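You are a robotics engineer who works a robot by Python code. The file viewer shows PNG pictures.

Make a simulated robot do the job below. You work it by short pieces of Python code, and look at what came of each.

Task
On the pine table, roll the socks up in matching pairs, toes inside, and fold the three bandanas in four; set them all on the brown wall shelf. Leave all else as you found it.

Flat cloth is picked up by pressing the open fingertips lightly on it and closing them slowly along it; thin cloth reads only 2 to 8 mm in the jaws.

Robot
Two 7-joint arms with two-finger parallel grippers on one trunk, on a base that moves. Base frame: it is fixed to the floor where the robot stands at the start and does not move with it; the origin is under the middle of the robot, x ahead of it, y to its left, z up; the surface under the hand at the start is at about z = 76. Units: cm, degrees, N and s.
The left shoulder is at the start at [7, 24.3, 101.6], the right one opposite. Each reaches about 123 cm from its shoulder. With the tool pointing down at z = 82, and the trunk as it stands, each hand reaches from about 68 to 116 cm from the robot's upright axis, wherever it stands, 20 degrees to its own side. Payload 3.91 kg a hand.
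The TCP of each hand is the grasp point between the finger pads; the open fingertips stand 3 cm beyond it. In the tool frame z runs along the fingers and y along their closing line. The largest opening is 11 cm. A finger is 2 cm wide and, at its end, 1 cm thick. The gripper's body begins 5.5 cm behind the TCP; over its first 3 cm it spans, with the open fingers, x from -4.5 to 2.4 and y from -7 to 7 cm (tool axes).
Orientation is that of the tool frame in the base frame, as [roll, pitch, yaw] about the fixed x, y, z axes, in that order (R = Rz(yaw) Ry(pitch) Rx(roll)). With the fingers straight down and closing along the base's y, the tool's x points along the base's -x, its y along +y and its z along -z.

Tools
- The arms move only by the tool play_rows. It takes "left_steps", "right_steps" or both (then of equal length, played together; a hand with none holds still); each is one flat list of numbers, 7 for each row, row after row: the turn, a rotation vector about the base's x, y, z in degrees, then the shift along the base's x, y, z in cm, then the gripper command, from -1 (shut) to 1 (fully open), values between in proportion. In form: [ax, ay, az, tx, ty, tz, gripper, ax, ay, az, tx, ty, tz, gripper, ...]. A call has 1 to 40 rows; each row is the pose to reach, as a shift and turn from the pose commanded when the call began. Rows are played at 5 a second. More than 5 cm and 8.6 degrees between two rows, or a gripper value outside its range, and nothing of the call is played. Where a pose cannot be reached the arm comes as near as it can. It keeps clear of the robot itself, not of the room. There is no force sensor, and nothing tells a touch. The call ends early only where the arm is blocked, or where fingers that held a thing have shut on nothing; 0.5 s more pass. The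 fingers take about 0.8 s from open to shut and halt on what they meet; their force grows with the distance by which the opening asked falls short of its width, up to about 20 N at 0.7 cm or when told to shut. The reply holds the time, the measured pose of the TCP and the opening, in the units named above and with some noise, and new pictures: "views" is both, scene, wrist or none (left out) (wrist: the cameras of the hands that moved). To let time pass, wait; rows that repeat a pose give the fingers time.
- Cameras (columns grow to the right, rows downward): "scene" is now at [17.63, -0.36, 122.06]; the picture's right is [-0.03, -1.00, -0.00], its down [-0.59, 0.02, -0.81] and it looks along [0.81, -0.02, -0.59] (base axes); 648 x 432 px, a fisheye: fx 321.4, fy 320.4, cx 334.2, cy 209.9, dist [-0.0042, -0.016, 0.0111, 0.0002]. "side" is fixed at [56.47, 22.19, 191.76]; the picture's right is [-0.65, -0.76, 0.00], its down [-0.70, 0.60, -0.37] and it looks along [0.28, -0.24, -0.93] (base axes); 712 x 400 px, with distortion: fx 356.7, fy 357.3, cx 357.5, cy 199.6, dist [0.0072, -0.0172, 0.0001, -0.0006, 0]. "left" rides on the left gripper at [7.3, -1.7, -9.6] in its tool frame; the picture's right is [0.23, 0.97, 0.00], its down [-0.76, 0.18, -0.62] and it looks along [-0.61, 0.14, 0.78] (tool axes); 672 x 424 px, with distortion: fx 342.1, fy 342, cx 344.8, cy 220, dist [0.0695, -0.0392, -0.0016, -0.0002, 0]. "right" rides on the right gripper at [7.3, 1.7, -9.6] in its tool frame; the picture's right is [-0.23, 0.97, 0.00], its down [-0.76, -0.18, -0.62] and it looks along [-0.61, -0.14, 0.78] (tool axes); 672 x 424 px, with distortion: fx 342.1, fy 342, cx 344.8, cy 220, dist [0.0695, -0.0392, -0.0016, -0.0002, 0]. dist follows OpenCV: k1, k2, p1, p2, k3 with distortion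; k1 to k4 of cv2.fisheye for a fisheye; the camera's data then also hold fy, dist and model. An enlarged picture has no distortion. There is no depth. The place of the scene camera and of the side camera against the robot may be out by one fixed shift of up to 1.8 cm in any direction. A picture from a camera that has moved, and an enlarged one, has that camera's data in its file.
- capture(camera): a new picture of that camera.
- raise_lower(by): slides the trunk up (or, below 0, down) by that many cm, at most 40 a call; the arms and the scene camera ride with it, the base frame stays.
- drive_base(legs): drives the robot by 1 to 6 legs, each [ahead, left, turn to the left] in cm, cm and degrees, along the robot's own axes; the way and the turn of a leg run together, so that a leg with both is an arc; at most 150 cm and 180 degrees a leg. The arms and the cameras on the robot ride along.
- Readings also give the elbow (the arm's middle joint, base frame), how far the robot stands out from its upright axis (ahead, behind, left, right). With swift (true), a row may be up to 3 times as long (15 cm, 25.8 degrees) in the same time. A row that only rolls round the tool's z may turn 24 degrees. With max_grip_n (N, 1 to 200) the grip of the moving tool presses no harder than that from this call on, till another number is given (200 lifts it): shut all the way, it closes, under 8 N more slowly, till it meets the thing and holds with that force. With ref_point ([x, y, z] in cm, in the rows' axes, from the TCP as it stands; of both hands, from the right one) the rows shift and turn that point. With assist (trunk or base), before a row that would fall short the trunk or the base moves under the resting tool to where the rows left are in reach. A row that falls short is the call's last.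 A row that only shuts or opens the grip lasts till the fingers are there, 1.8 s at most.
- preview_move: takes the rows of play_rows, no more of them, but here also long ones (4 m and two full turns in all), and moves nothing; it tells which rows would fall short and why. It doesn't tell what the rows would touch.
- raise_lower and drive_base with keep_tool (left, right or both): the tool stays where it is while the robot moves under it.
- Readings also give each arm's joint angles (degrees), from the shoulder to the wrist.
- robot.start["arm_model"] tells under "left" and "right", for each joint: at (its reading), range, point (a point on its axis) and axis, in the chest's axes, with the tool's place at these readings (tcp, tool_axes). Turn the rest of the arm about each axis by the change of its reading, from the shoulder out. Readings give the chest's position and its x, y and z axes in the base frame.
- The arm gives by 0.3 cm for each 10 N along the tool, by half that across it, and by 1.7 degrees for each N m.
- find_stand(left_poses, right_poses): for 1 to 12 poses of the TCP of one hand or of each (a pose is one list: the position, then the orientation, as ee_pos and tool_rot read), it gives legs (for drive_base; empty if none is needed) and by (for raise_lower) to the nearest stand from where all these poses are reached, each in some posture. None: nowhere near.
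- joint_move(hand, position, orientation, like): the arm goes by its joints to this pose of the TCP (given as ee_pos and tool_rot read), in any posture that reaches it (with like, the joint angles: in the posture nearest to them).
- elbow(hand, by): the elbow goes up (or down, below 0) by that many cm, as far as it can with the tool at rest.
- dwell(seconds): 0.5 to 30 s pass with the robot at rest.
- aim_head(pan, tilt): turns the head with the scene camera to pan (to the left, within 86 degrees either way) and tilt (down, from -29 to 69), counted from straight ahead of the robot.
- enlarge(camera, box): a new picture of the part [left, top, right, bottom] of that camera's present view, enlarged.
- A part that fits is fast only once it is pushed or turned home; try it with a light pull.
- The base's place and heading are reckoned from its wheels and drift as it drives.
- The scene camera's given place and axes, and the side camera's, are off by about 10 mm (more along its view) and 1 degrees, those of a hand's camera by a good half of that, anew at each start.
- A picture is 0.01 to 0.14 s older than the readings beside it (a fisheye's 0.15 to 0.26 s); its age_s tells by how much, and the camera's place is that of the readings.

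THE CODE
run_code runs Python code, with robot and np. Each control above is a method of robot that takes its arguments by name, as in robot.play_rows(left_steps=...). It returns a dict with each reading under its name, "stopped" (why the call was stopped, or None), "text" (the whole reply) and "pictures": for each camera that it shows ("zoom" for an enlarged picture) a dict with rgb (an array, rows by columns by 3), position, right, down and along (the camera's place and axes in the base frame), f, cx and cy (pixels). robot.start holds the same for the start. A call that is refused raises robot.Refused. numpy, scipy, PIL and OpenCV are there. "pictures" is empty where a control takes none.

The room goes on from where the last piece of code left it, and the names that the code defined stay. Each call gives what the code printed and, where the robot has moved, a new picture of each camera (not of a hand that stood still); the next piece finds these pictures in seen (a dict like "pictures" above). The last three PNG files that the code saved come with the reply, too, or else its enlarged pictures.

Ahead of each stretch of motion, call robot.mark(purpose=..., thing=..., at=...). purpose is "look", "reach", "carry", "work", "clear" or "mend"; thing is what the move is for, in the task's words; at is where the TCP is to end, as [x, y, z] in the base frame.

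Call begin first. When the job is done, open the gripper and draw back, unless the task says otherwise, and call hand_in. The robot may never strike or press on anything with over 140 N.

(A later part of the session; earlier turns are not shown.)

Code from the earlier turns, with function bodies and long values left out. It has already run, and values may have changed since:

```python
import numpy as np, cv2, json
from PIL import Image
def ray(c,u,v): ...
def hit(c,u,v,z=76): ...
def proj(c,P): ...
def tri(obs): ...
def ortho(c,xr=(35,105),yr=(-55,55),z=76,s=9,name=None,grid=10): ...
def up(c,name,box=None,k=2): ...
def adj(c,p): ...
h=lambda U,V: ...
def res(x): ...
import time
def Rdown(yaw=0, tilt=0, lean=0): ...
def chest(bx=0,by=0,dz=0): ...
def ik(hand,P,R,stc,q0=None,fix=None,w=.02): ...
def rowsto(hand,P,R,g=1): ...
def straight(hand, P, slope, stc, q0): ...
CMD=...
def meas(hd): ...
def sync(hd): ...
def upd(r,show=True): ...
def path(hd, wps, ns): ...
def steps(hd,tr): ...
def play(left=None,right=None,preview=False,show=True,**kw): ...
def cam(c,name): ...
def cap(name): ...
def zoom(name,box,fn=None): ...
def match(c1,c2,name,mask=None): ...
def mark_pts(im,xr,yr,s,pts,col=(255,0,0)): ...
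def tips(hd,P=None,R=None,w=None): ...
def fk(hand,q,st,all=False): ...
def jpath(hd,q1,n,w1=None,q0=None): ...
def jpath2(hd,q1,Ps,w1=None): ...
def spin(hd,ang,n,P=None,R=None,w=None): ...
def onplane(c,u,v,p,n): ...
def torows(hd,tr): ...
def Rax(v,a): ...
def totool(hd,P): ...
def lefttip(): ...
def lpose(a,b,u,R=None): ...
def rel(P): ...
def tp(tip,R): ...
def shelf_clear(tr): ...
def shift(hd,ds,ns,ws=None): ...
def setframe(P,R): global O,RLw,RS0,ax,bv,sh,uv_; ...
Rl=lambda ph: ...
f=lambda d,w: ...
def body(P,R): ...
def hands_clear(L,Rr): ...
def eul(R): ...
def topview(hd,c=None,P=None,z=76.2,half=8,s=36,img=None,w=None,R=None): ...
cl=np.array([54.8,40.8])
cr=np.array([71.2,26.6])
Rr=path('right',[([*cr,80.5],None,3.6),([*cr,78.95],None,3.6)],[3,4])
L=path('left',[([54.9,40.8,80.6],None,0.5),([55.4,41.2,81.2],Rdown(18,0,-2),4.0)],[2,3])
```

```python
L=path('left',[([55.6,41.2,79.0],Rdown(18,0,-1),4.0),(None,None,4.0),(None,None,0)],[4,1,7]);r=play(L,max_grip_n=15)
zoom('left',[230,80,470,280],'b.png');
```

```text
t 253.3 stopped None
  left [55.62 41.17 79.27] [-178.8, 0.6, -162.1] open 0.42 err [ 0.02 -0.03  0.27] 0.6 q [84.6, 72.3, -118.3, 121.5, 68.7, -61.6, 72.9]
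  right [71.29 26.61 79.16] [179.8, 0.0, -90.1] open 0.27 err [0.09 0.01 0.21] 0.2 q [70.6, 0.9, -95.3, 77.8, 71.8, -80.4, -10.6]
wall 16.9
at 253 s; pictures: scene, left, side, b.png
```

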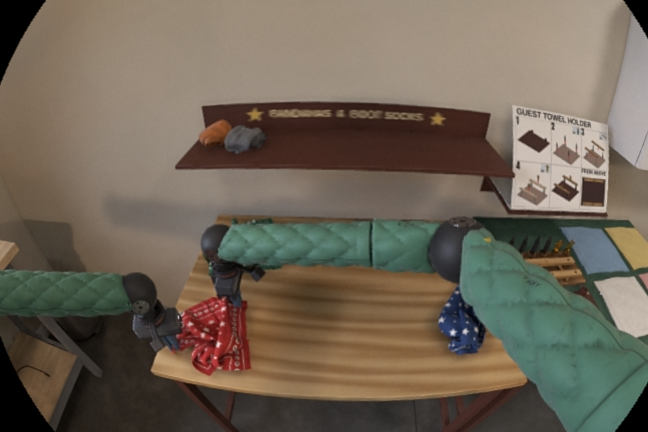

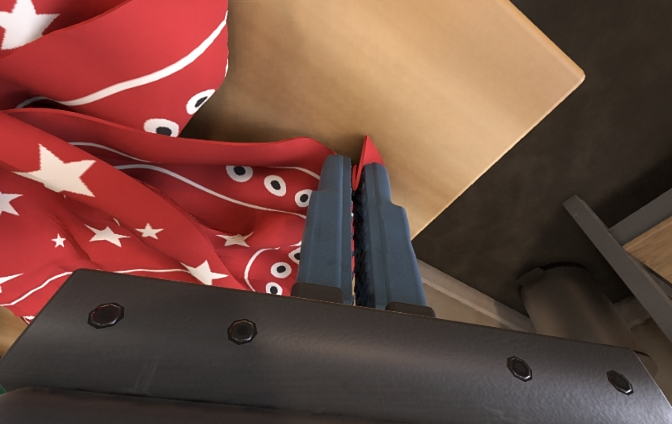

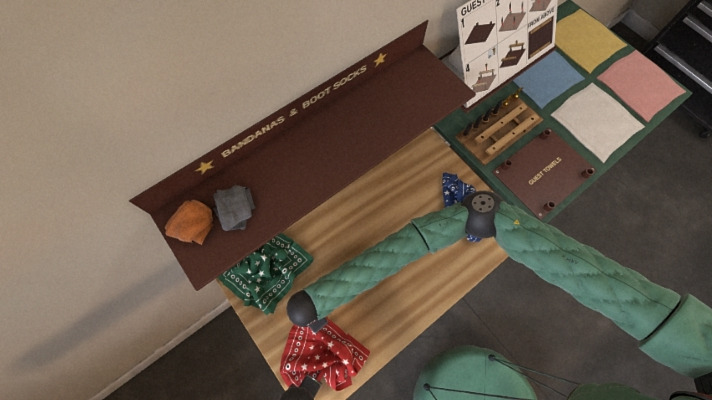

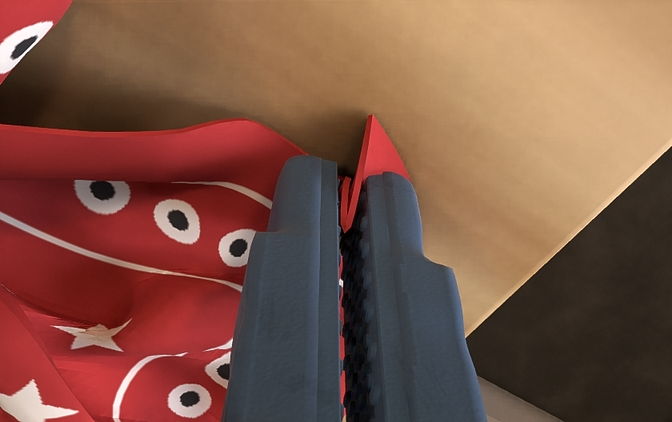

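```python
RL90=Rdown(-90);RR90=Rdown(90)
L=path('left',[([56,38,91],Rdown(-10),0),([56,27,111],Rdown(-60),0),([56,18,119],RL90,0)],[6,9,7])
Rr=path('right',[([68.5,20,91],RR90,0),([60,1,111],RR90,0),([56,-10,119],RR90,0)],[6,9,7])
print([round(float(np.linalg.norm(a[0]-b[0])),1) for a,b in zip(L,Rr)],hands_clear(L,Rr));play(L,Rr,preview=True)
robot.mark(purpose='carry',thing='red bandana',at=[56,18,119])
r=play(L,Rr)
time.sleep(1.5)
zs=zoom('scene',[190,140,440,390],'a.png')
```

```text
[21.4, 21.4, 21.4, 21.6, 21.7, 21.9, 22.2, 22.5, 22.9, 23.4, 24.0, 24.6, 25.2, 25.8, 26.3, 26.7, 27.0, 27.3, 27.6, 27.8, 27.9, 28.0] 8.3
{'left': [2.8, 5.6], 'right': [3.6, 0.0]} every row is in reach
t 258.7 stopped None
  left [ 56.01  17.91 118.99] [-179.7, 0.2, 89.7] open 0.34 err [ 0.01 -0.09 -0.01] 0.5 q [112.3, 53.6, -99.2, 131.3, 105.5, -87.8, -13.9]
  right [ 56.03 -10.06 119.02] [179.8, 0.0, -90.1] open 0.27 err [ 0.03 -0.06  0.02] 0.2 q [91.3, 43.3, -75.8, 129.3, 100.2, -101.0, -2.9]
wall 31.2
at 260 s; pictures: scene, right, left, side, a.png
```

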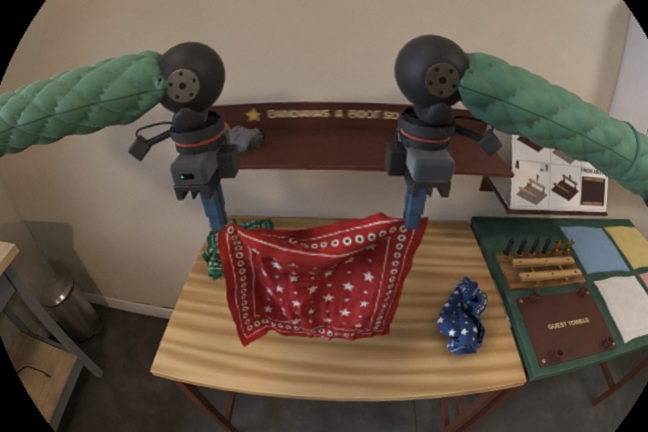

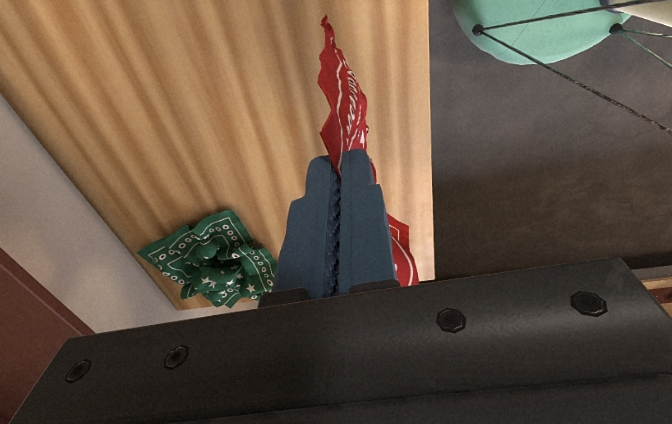

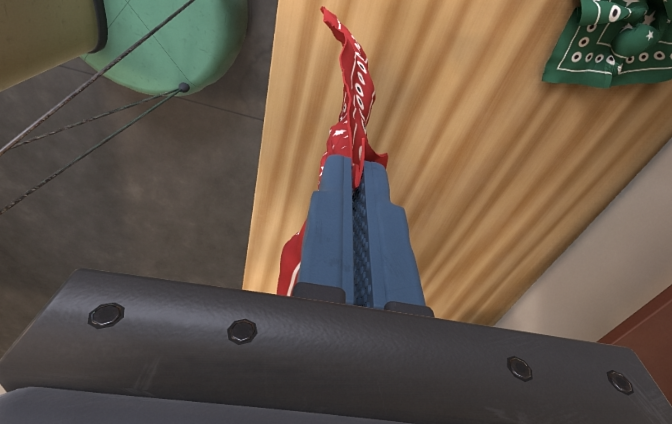

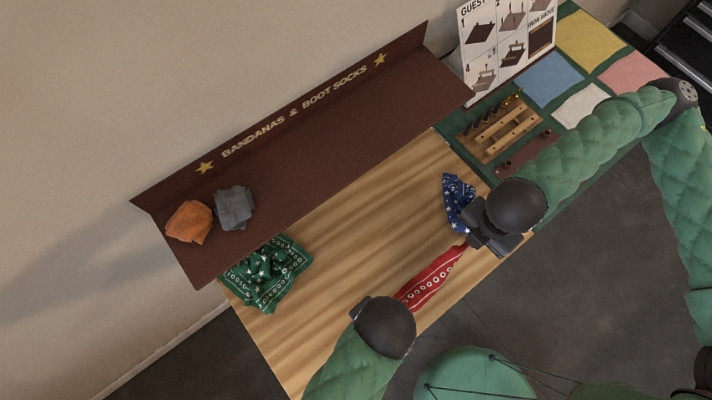

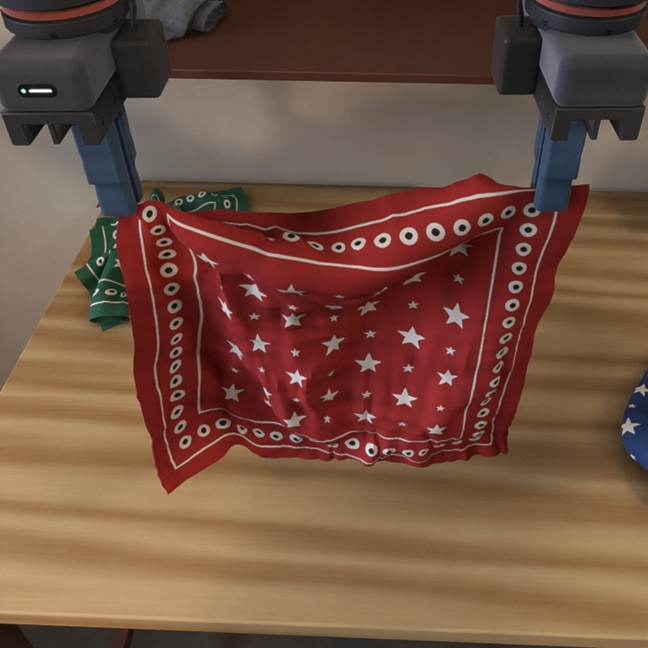

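```python
X=np.array([56,0,0.]);nx=np.array([1,0,0.])
for nm,uv in dict(BL=(168,493),BR=(507,453),TR=(589,186),Bm=(370,466),ring1=(150,212),ringR1=(530,210),ringR2=(526,229),ringR3=(522,249),ringR6=(511,306),lineBL=(176,467)).items():
    print(nm,onplane(zs,*uv,X,nx).round(1))
lc=cap('left');rc=cap('right')
print(tri([(zs,507,453),(lc,322,7)]),tri([(zs,168,493),(rc,324,15)]))
zoom('scene',[195,190,275,270],'a.png');zoom('scene',[365,190,445,270],'b.png');
```

```text
BL [56.  21.3 79.8]
BR [ 56.  -10.9  86.2]
TR [ 56.  -12.8 117.1]
Bm [56.   1.7 84.2]
ring1 [ 56.   16.  115.2]
ringR1 [ 56.   -9.3 115.1]
ringR2 [ 56.   -9.2 113.4]
ringR3 [ 56.   -9.2 111.6]
ringR6 [ 56.   -9.  105.8]
lineBL [56.  19.7 84.4]
(array([51.41872413,  5.62620971, 94.08279485]), [14.67, 14.67]) (array([51.52168182,  1.45982701, 96.67710463]), [15.19, 15.19])
at 260 s; pictures: a.png, b.png
```

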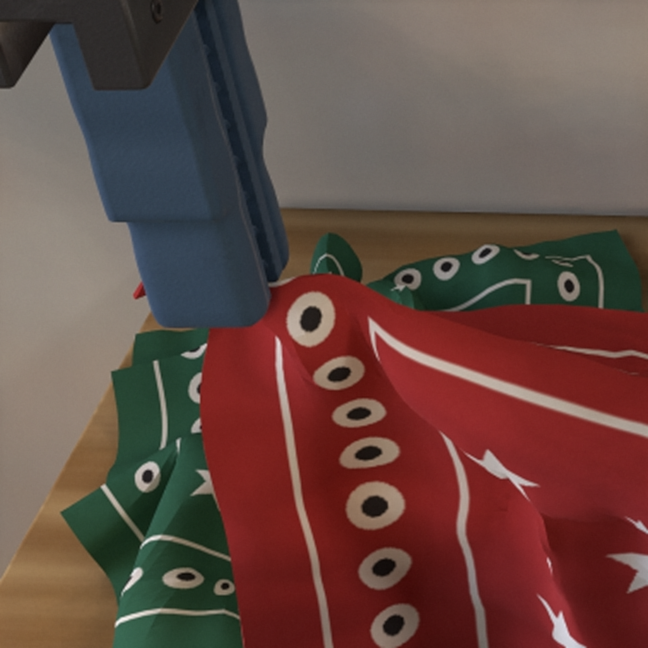

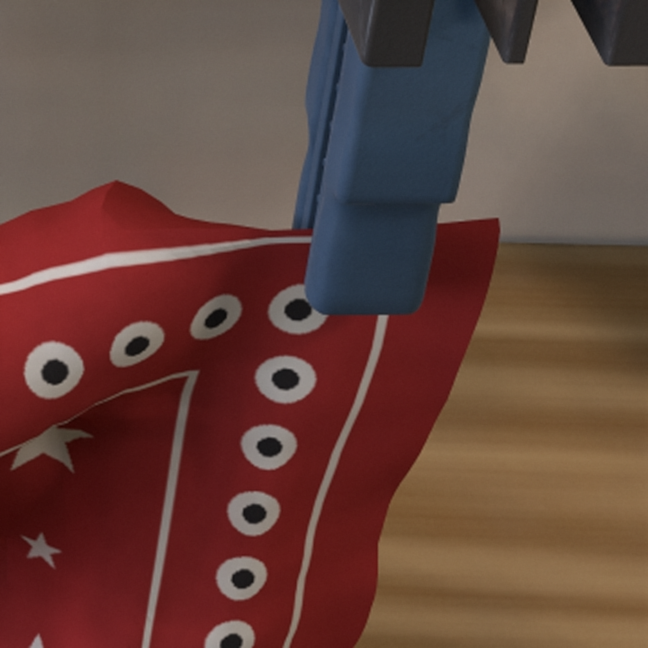

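```python
def both(pts,ns,yc,d,RLs=None,RRs=None,ws=None):
    # pts: (x,z) of the TCPs; hands at yc +- d/2
    n=len(pts);g=lambda v,i,df:(df if v is None else (v[i] if isinstance(v,list) else v))
    L=path('left',[([p[0],g(yc,i,0)+g(d,i,0)/2,p[1]],g(RLs,i,RL90),g(ws,i,0)) for i,p in enumerate(pts)],ns)
    Rr=path('right',[([p[0],g(yc,i,0)-g(d,i,0)/2,p[1]],g(RRs,i,RR90),g(ws,i,0)) for i,p in enumerate(pts)],ns)
    return L,Rr
L,Rr=both([(81.5,117.5),(79,112),(67,101),(55,90.5)],[13,4,7,8],1.5,29.6)
print(shelf_clear(L),shelf_clear(Rr));play(L,Rr,preview=True)
robot.mark(purpose='work',thing='red bandana',at=list(L[-1][0]))
r=play(L,Rr)
zs=zoom('scene',[230,230,430,400],'a.png')
zc=zoom('side',[280,190,470,350]);ortho(zc,xr=(48,88),yr=(-24,26),z=76.2,s=18,grid=5,name='b.png');
```

```text
6.0 4.8
{'left': [2.8, 0.0], 'right': [2.8, 0.0]} every row is in reach
t 267.0 stopped None
  left [54.92 16.19 90.51] [-179.7, 0.2, 89.7] open 0.34 err [-0.08 -0.11  0.01] 0.5 q [91.4, 49.1, -113.4, 130.4, 75.6, -72.3, -6.8]
  right [ 55.03 -13.28  90.48] [180.0, 0.0, -90.1] open 0.27 err [ 0.03  0.02 -0.02] 0.1 q [70.5, 48.2, -89.7, 129.7, 70.4, -87.3, -8.0]
wall 27.8
at 267 s; pictures: scene, right, left, side, a.png, b.png
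```

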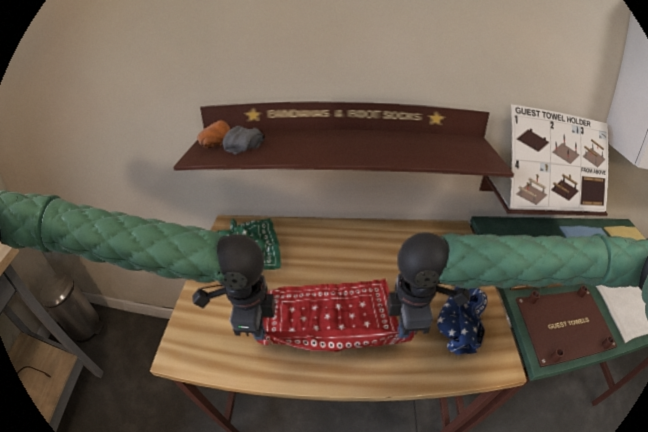

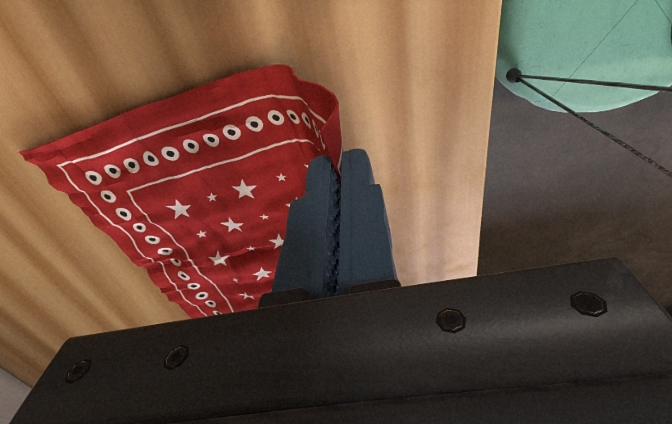

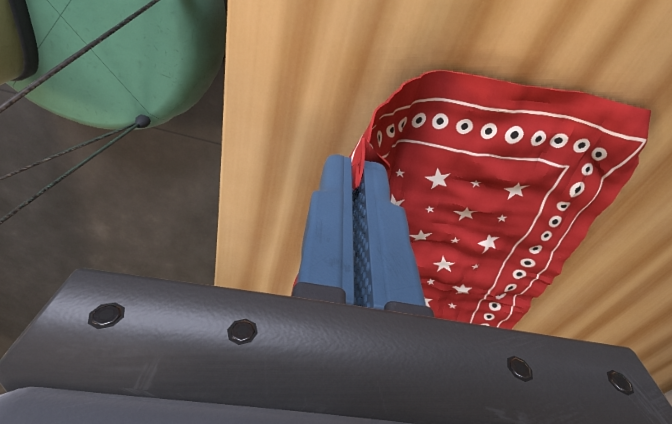

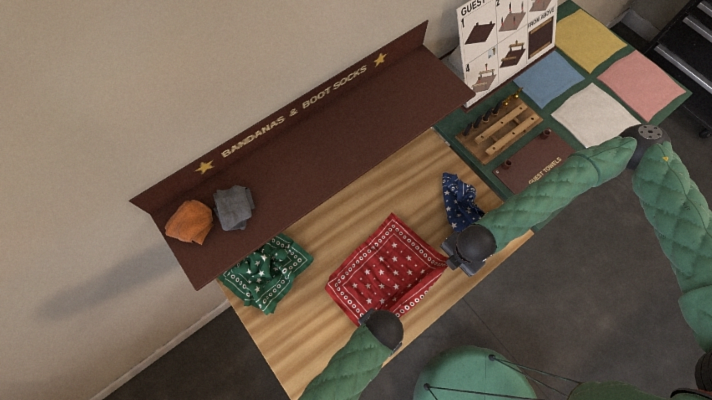

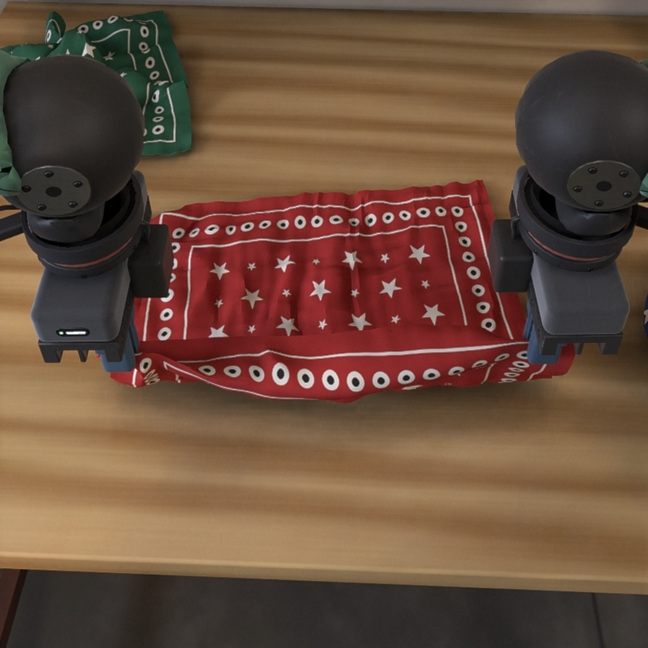

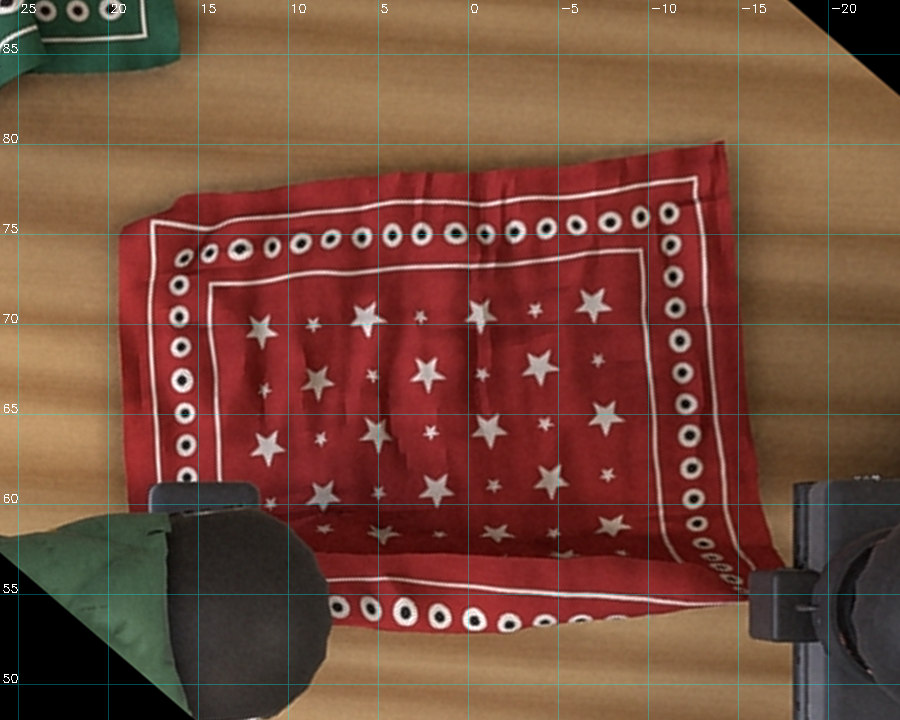

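```python
RLa=Rdown(-84);RRa=Rdown(96)
L=path('left',[([59.7,16.6,91.3],Rdown(-87),0),([67.8,17.1,86.7],RLa,0),([73.6,17.4,80.0],RLa,0)],[4,5,6])
Rr=path('right',[([63,-12.8,92.3],Rdown(93),0),([71.5,-12.2,87.3],RRa,0),([77.5,-11.8,80.0],RRa,0)],[4,5,6])
print(shelf_clear(L),shelf_clear(Rr));play(L,Rr,preview=True)
robot.mark(purpose='work',thing='red bandana',at=list(L[-1][0]))
r=play(L,Rr)
zs=zoom('scene',[240,230,420,380],'a.png')
```

```text
10.6 6.3
{'left': [2.1, 0.7], 'right': [2.5, 0.8]} every row is in reach
t 270.5 stopped None
  left [73.53 17.25 80.09] [-179.8, 0.4, 95.6] open 0.36 err [-0.07 -0.15  0.09] 0.6 q [84.6, 40.5, -112.5, 102.3, 79.5, -65.2, -19.5]
  right [ 77.58 -11.79  79.92] [-179.9, -0.1, -84.1] open 0.27 err [ 0.08  0.01 -0.08] 0.2 q [69.4, 35.9, -90.7, 95.5, 71.3, -78.9, -34.4]
wall 18.6
at 271 s; pictures: scene, right, left, side, a.png
```

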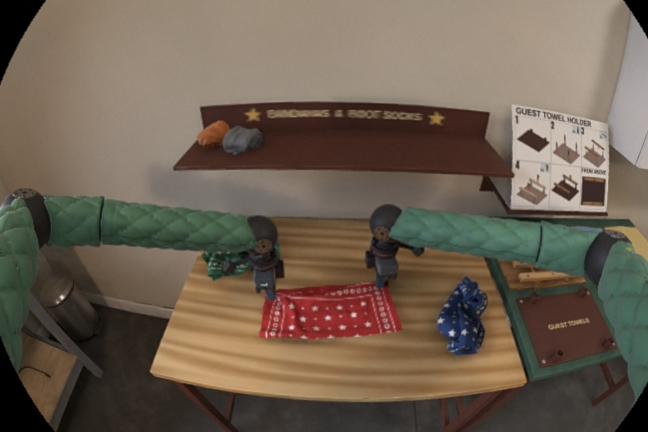

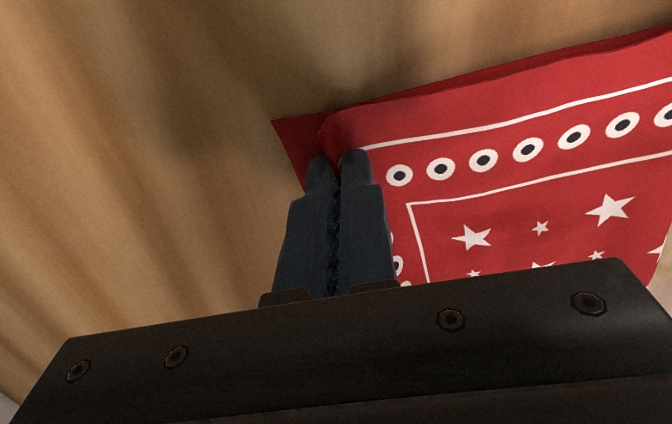

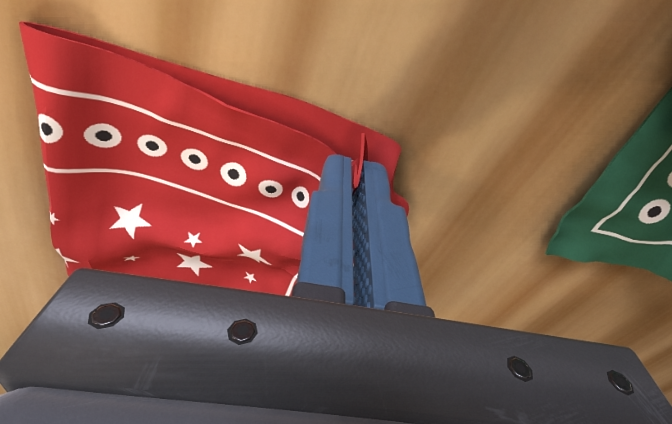

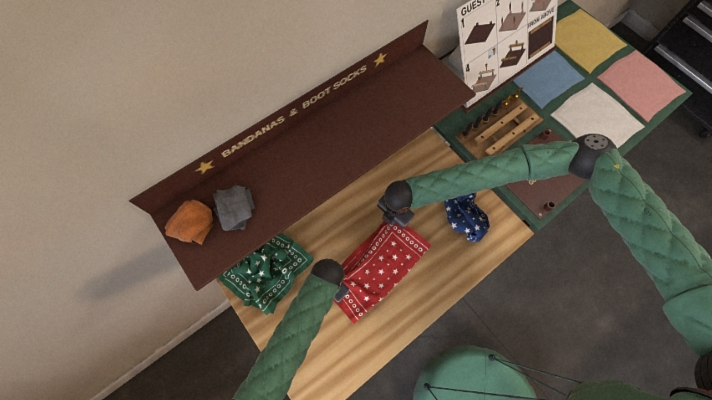

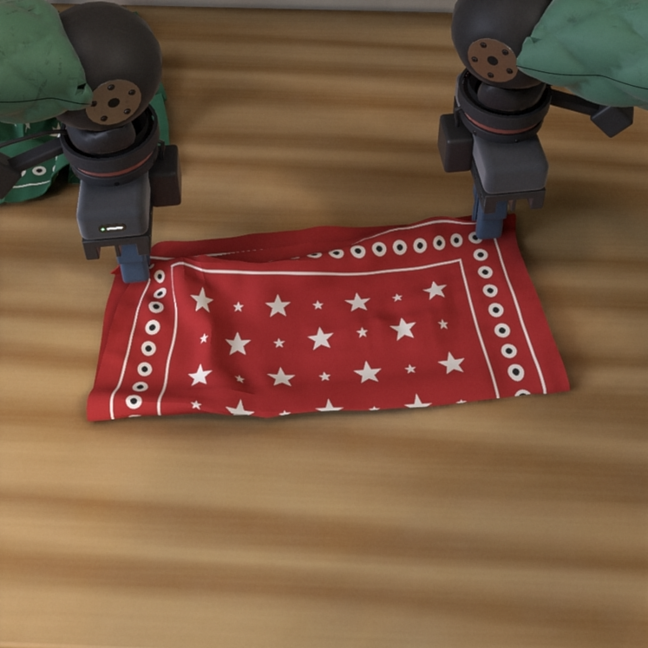

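```python
e=np.array([np.cos(np.radians(6)),np.sin(np.radians(6)),0])
pl=np.array([73.6,17.6,79.45]);pr=np.array([77.5,-11.8,79.4])
robot.mark(purpose='clear',thing='red bandana',at=list(pl+2.2*e+[0,0,4]))
L=path('left',[(pl,None,0),(pl+2.2*e,None,4.8),(pl+2.4*e+[0,0,4],None,4.8)],[2,5,3])
Rr=path('right',[(pr,None,0),(pr+1.7*e,None,3.7),(pr+1.8*e+[0,0,4],None,3.7)],[2,5,3])
r=play(L,Rr)
def orthos(xr,yr,name,z=76.3,s=14,grid=5,which=('side','scene')):
    ims=[]
    for cn in which:
        c=cap(cn);uv=proj(c,[[a,b,z] for a in xr for b in yr]);H,W=c['rgb'].shape[:2]
        box=[max(uv[:,0].min()-3,0),max(uv[:,1].min()-3,0),min(uv[:,0].max()+3,W),min(uv[:,1].max()+3,H)]
        ims.append(ortho(zoom(cn,box),xr=xr,yr=yr,z=z,s=s,grid=grid))
    Image.fromarray(np.vstack(ims) if (yr[1]-yr[0])>1.3*(xr[1]-xr[0]) else np.hstack(ims)).save(name)
orthos((56,84),(-20,24),'a.png',s=18)
```

```text
t 273.0 stopped None
  left [75.98 17.75 83.39] [-179.6, 0.2, 95.9] open 4.78 err [-0.01 -0.1  -0.06] 0.5 q [86.9, 40.4, -111.4, 100.7, 82.8, -67.2, -21.9]
  right [ 79.37 -11.55  83.35] [179.9, -0.2, -84.1] open 3.67 err [ 0.08  0.06 -0.05] 0.2 q [71.8, 35.4, -89.8, 94.5, 73.7, -80.9, -35.4]
wall 8.9
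at 273 s; pictures: scene, right, left, side, a.png
```

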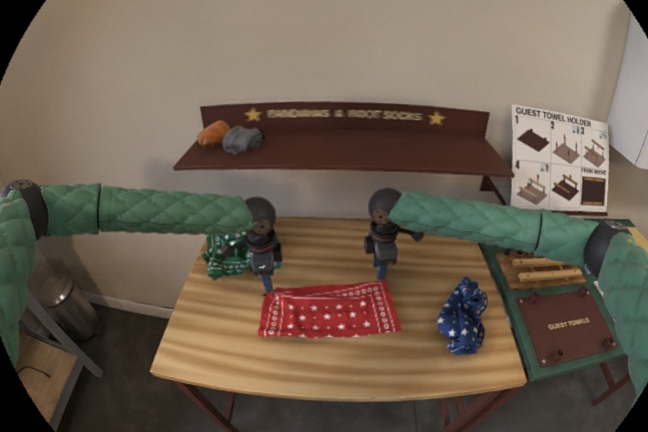

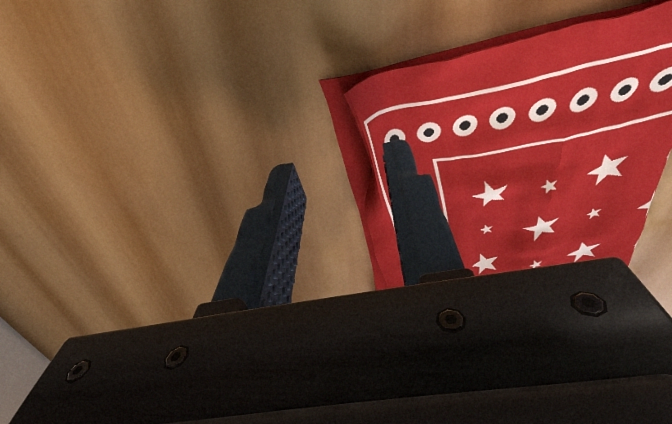

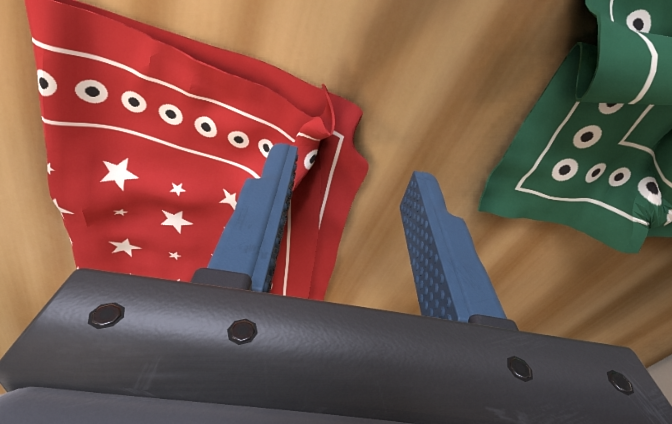

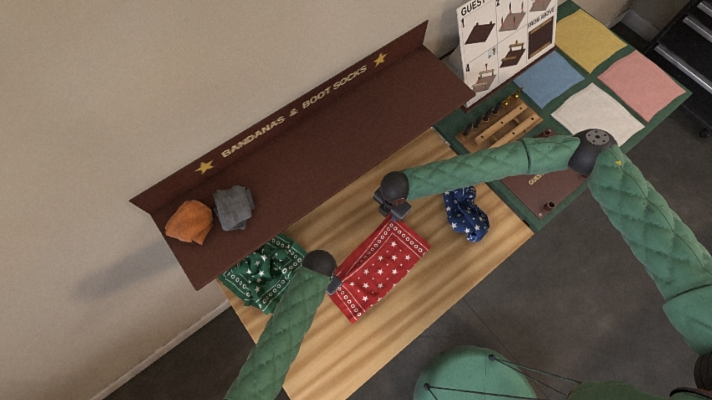

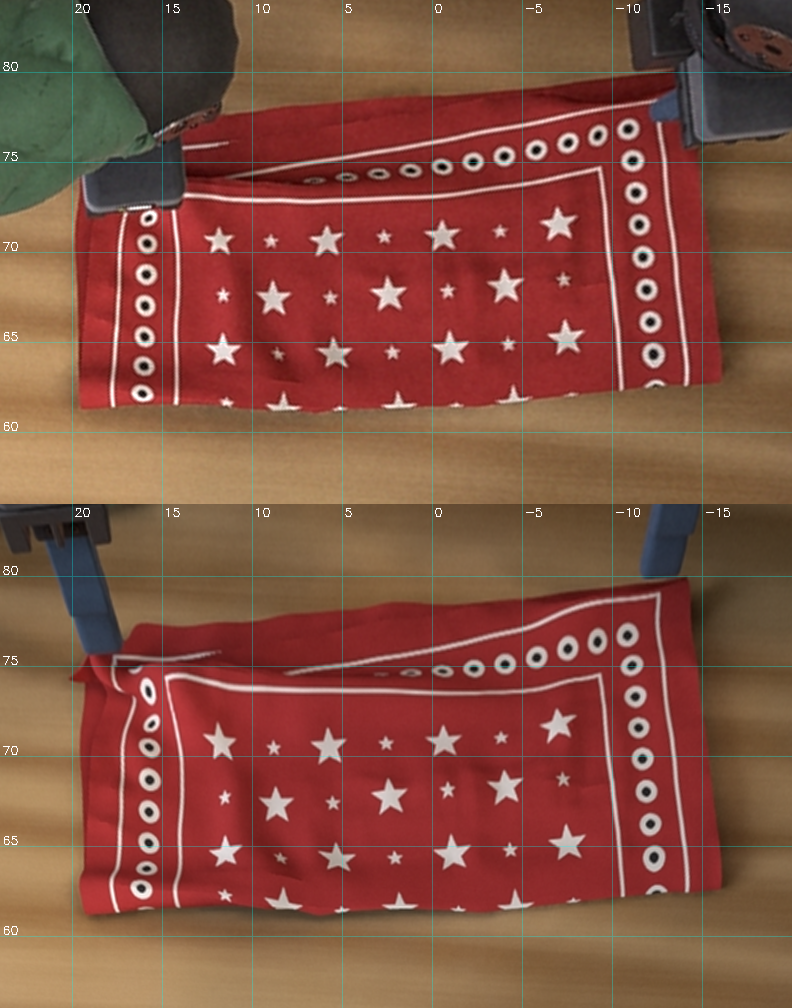

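```python
zoom('left',[210,50,430,300],'a.png');zoom('right',[290,40,500,250],'b.png');zoom('scene',[252,275,332,345],'c.png');
```

```text
at 273 s; pictures: a.png, b.png, c.png
```

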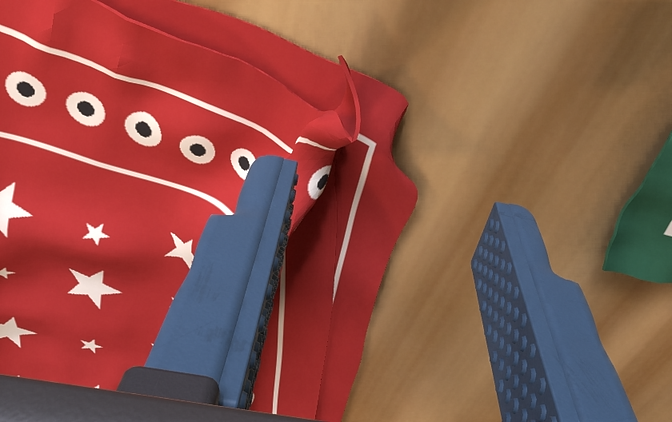

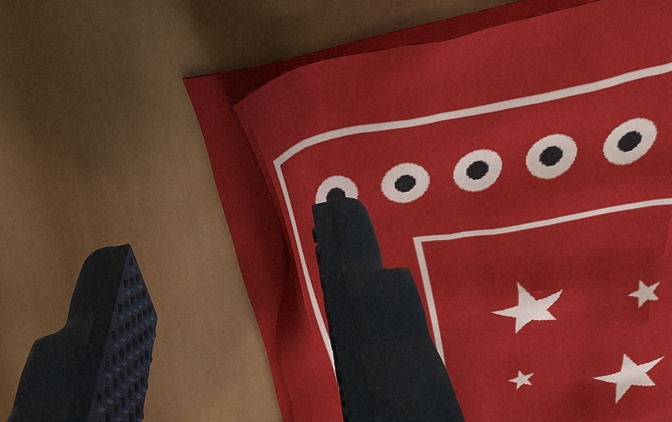

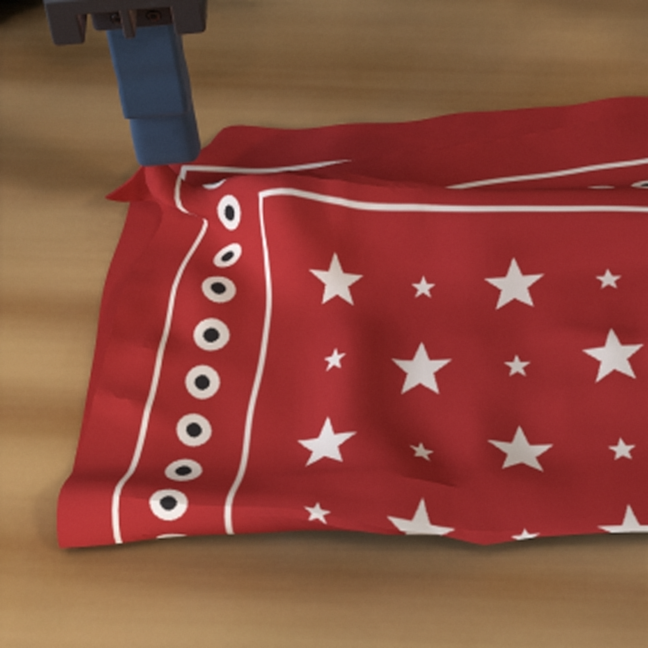

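```python
n=np.array([-.105,.995]);e2=np.array([.995,.105])
pn=np.array([62.8,-16])+2.0*e2+2.0*n;pf=np.array([80,-14.2])-2.6*e2+2.0*n
RN=Rdown(6,6);RF=Rdown(186,6)
L=path('left',[([68,2,86],Rdown(-35,3),3.6),(tp([*pn,79.5],RN),RN,3.4)],[8,8])
Rr=path('right',[([79,-12,84.5],Rdown(150,3),3.5),(tp([*pf,79.5],RF),RF,3.4)],[8,8])
print(shelf_clear(L),shelf_clear(Rr),hands_clear(L,Rr));play(L,Rr,preview=True)
robot.mark(purpose='reach',thing='red bandana',at=list(L[-1][0]))
r=play(L,Rr)
def tv(z=76.3,half=7,s=40):
    ims=[]
    for hd in('left','right'):
        t=CMD[hd][0]+3*CMD[hd][1][:,2];ims.append(topview(hd,c=t[:2],z=z,half=half,s=s,img=cap(hd)))
    Image.fromarray(np.hstack(ims)).save('a.png')
tv()
```

```text
7.5 1.8 4.3
{'left': [2.7, 6.1], 'right': [0.4, 6.8]} every row is in reach
t 277.3 stopped None
  left [ 64.23 -13.87  82.49] [179.9, 6.3, -174.0] open 3.29 err [-0.04 -0.04  0.01] 0.3 q [78.9, 14.5, -104.6, 103.2, 68.1, -76.9, 99.5]
  right [ 77.55 -12.52  82.44] [179.9, 6.0, 5.9] open 3.35 err [ 0.04 -0.07 -0.04] 0.1 q [75.0, 35.5, -95.1, 94.1, 80.8, -80.7, -126.1]
wall 3.9
at 277 s; pictures: scene, right, left, side, a.png
```

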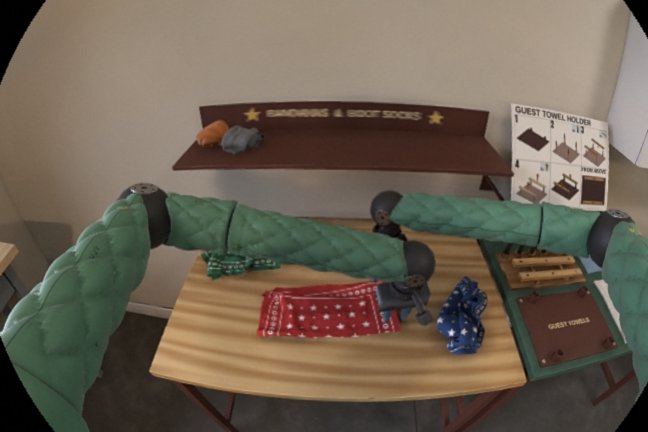

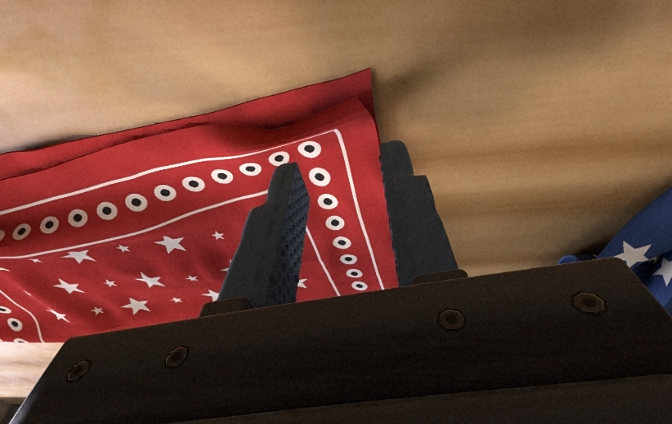

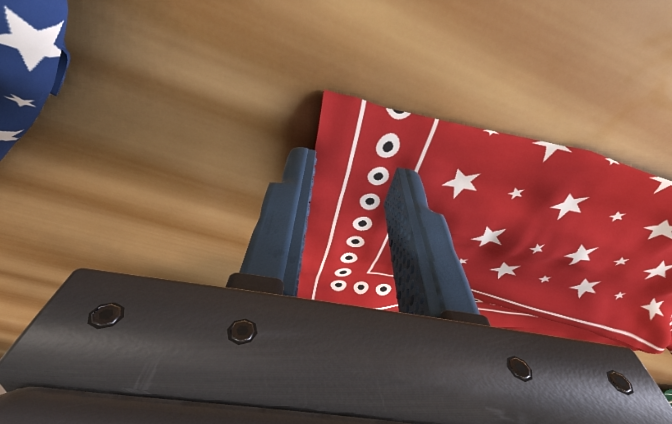

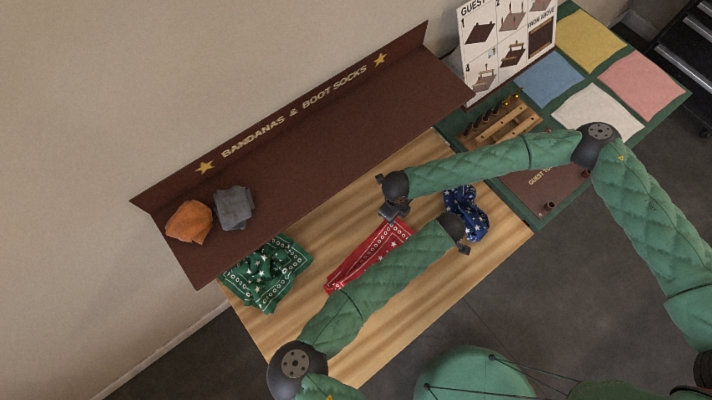

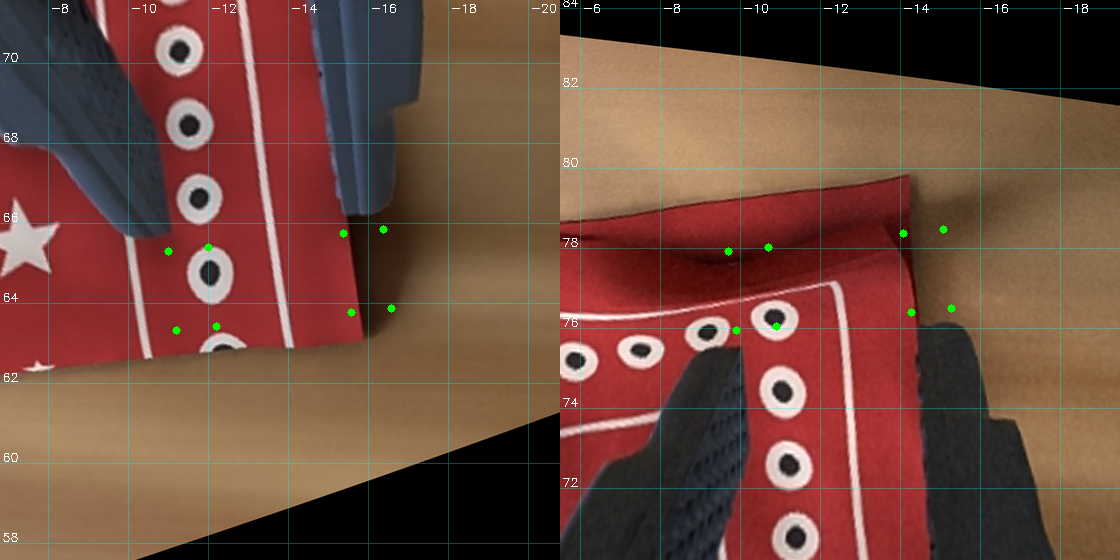

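```python
tv()
orthos((50,110),(-48,48),'b.png',s=10)
up(cap('scene'),'c.png',k=2)
```

```text
at 277 s; pictures: a.png, b.png, c.png
```

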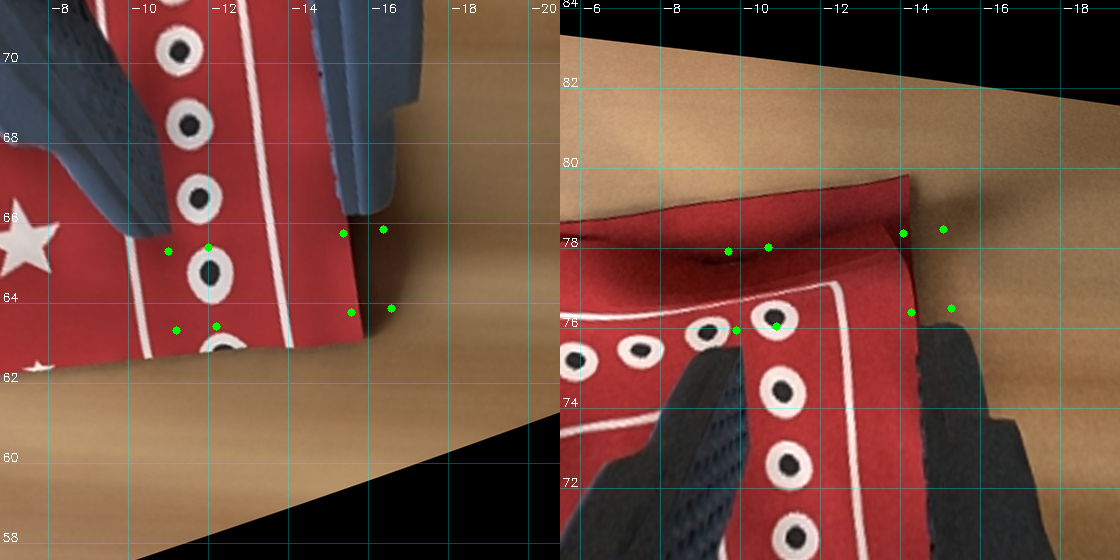

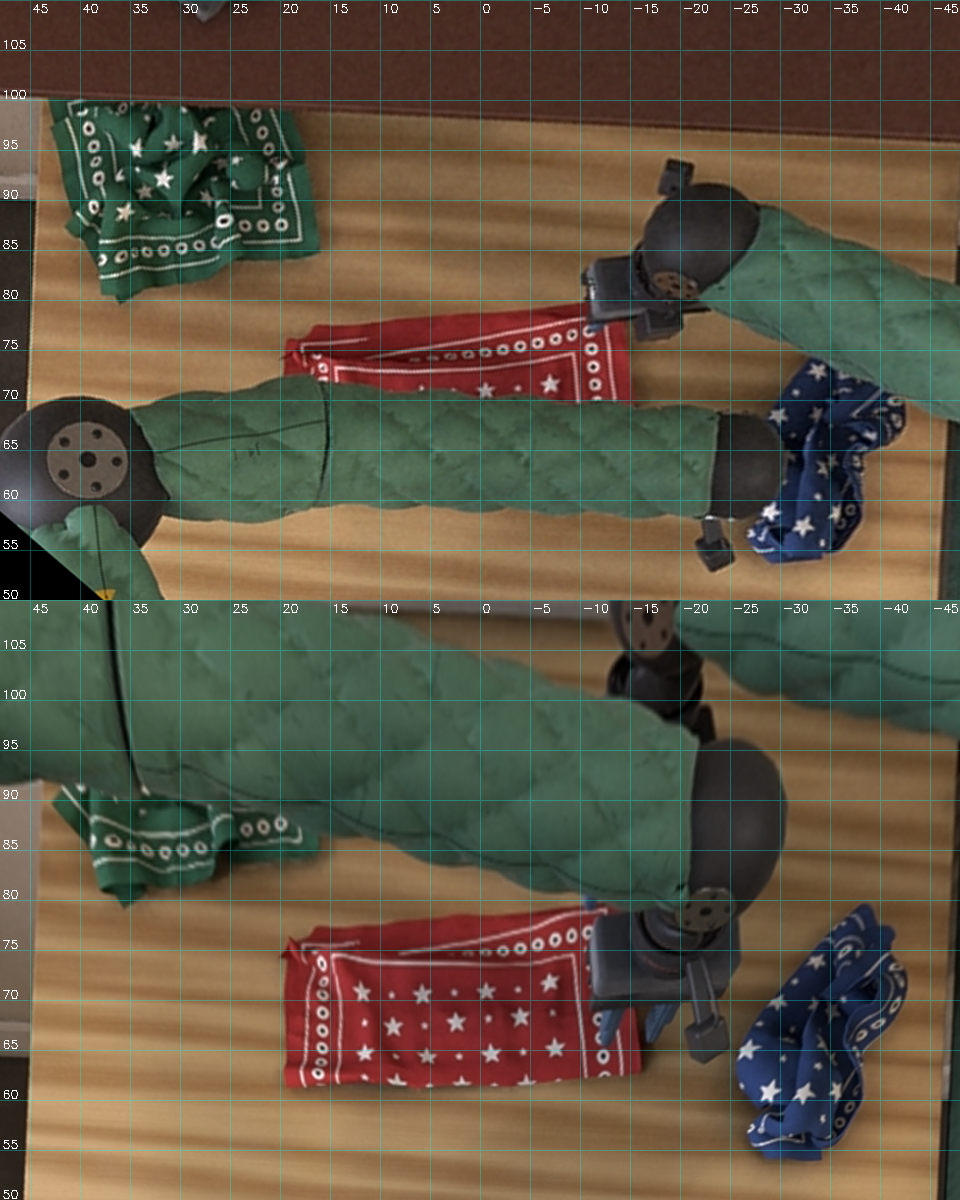

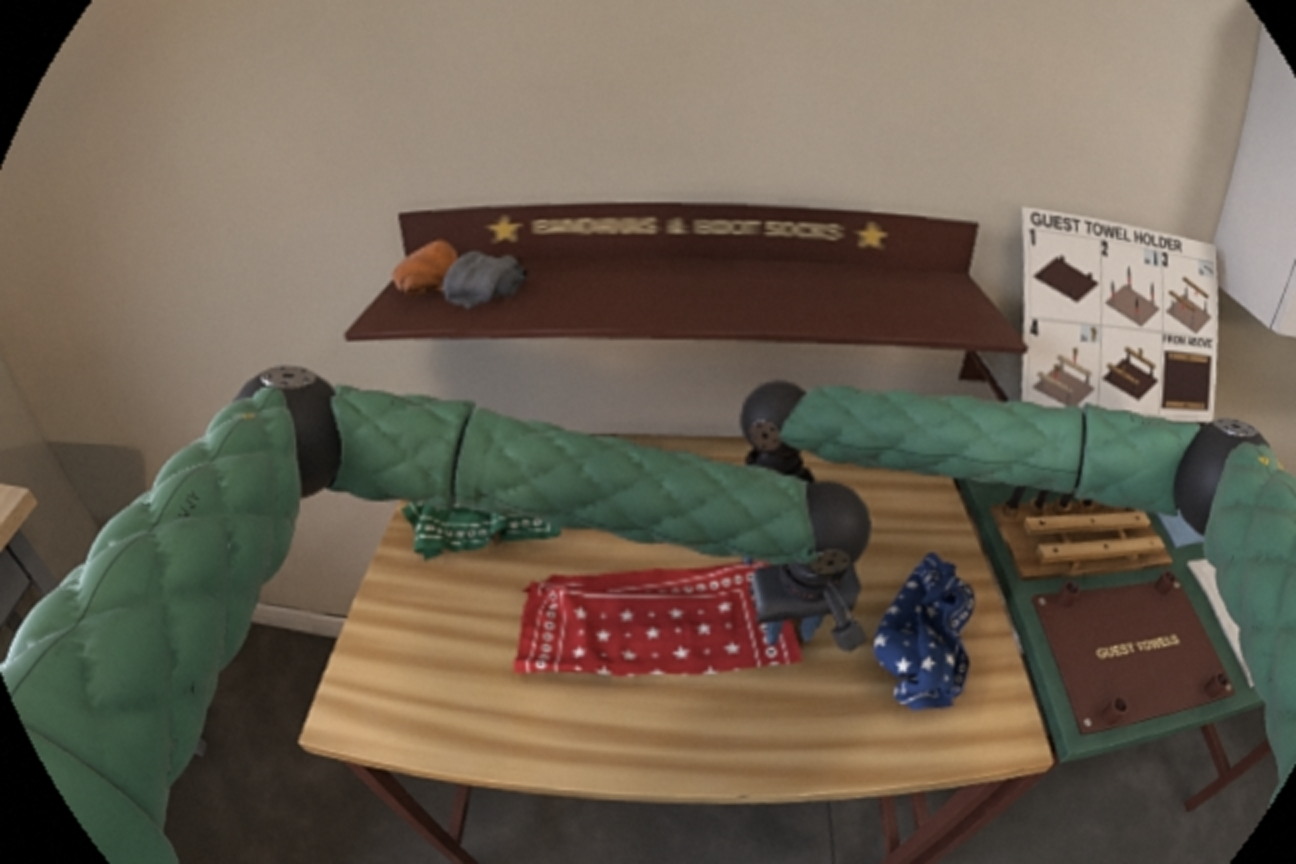

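```python
RN=Rdown(6,6);RF=Rdown(186,6)
pn=np.array([64.55,-13.45,76.18]);pf=np.array([76.5,-12.15,76.18])
robot.mark(purpose='reach',thing='red bandana',at=tp(pn,RN).tolist())
L=path('left',[(tp(pn+[0,0,.8],RN),RN,3.4),(tp(pn,RN),RN,3.4)],[3,3])
Rr=path('right',[(tp(pf+[0,0,.8],RF),RF,3.4),(tp(pf,RF),RF,3.4)],[3,3])
print(hands_clear(L,Rr))
r=play(L,Rr)
for hd in('left','right'): print(hd,meas(hd)[0]-CMD[hd][0])
tv()
```

```text
4.1
t 278.8 stopped None
  left [ 64.22 -13.56  79.37] [180.0, 6.3, -174.0] open 3.28 err [-0.02 -0.08  0.21] 0.3 q [76.7, 14.5, -105.5, 101.6, 65.9, -75.5, 99.0]
  right [ 76.83 -12.12  79.39] [179.9, 5.9, 6.0] open 3.35 err [ 0.02 -0.    0.23] 0.1 q [72.9, 34.8, -95.7, 93.2, 79.1, -79.0, -125.9]
wall 3.5
left [-0.01813246 -0.0772214   0.20643431]
right [ 0.01813246 -0.0027786   0.22643431]
at 279 s; pictures: scene, right, left, side, a.png
```

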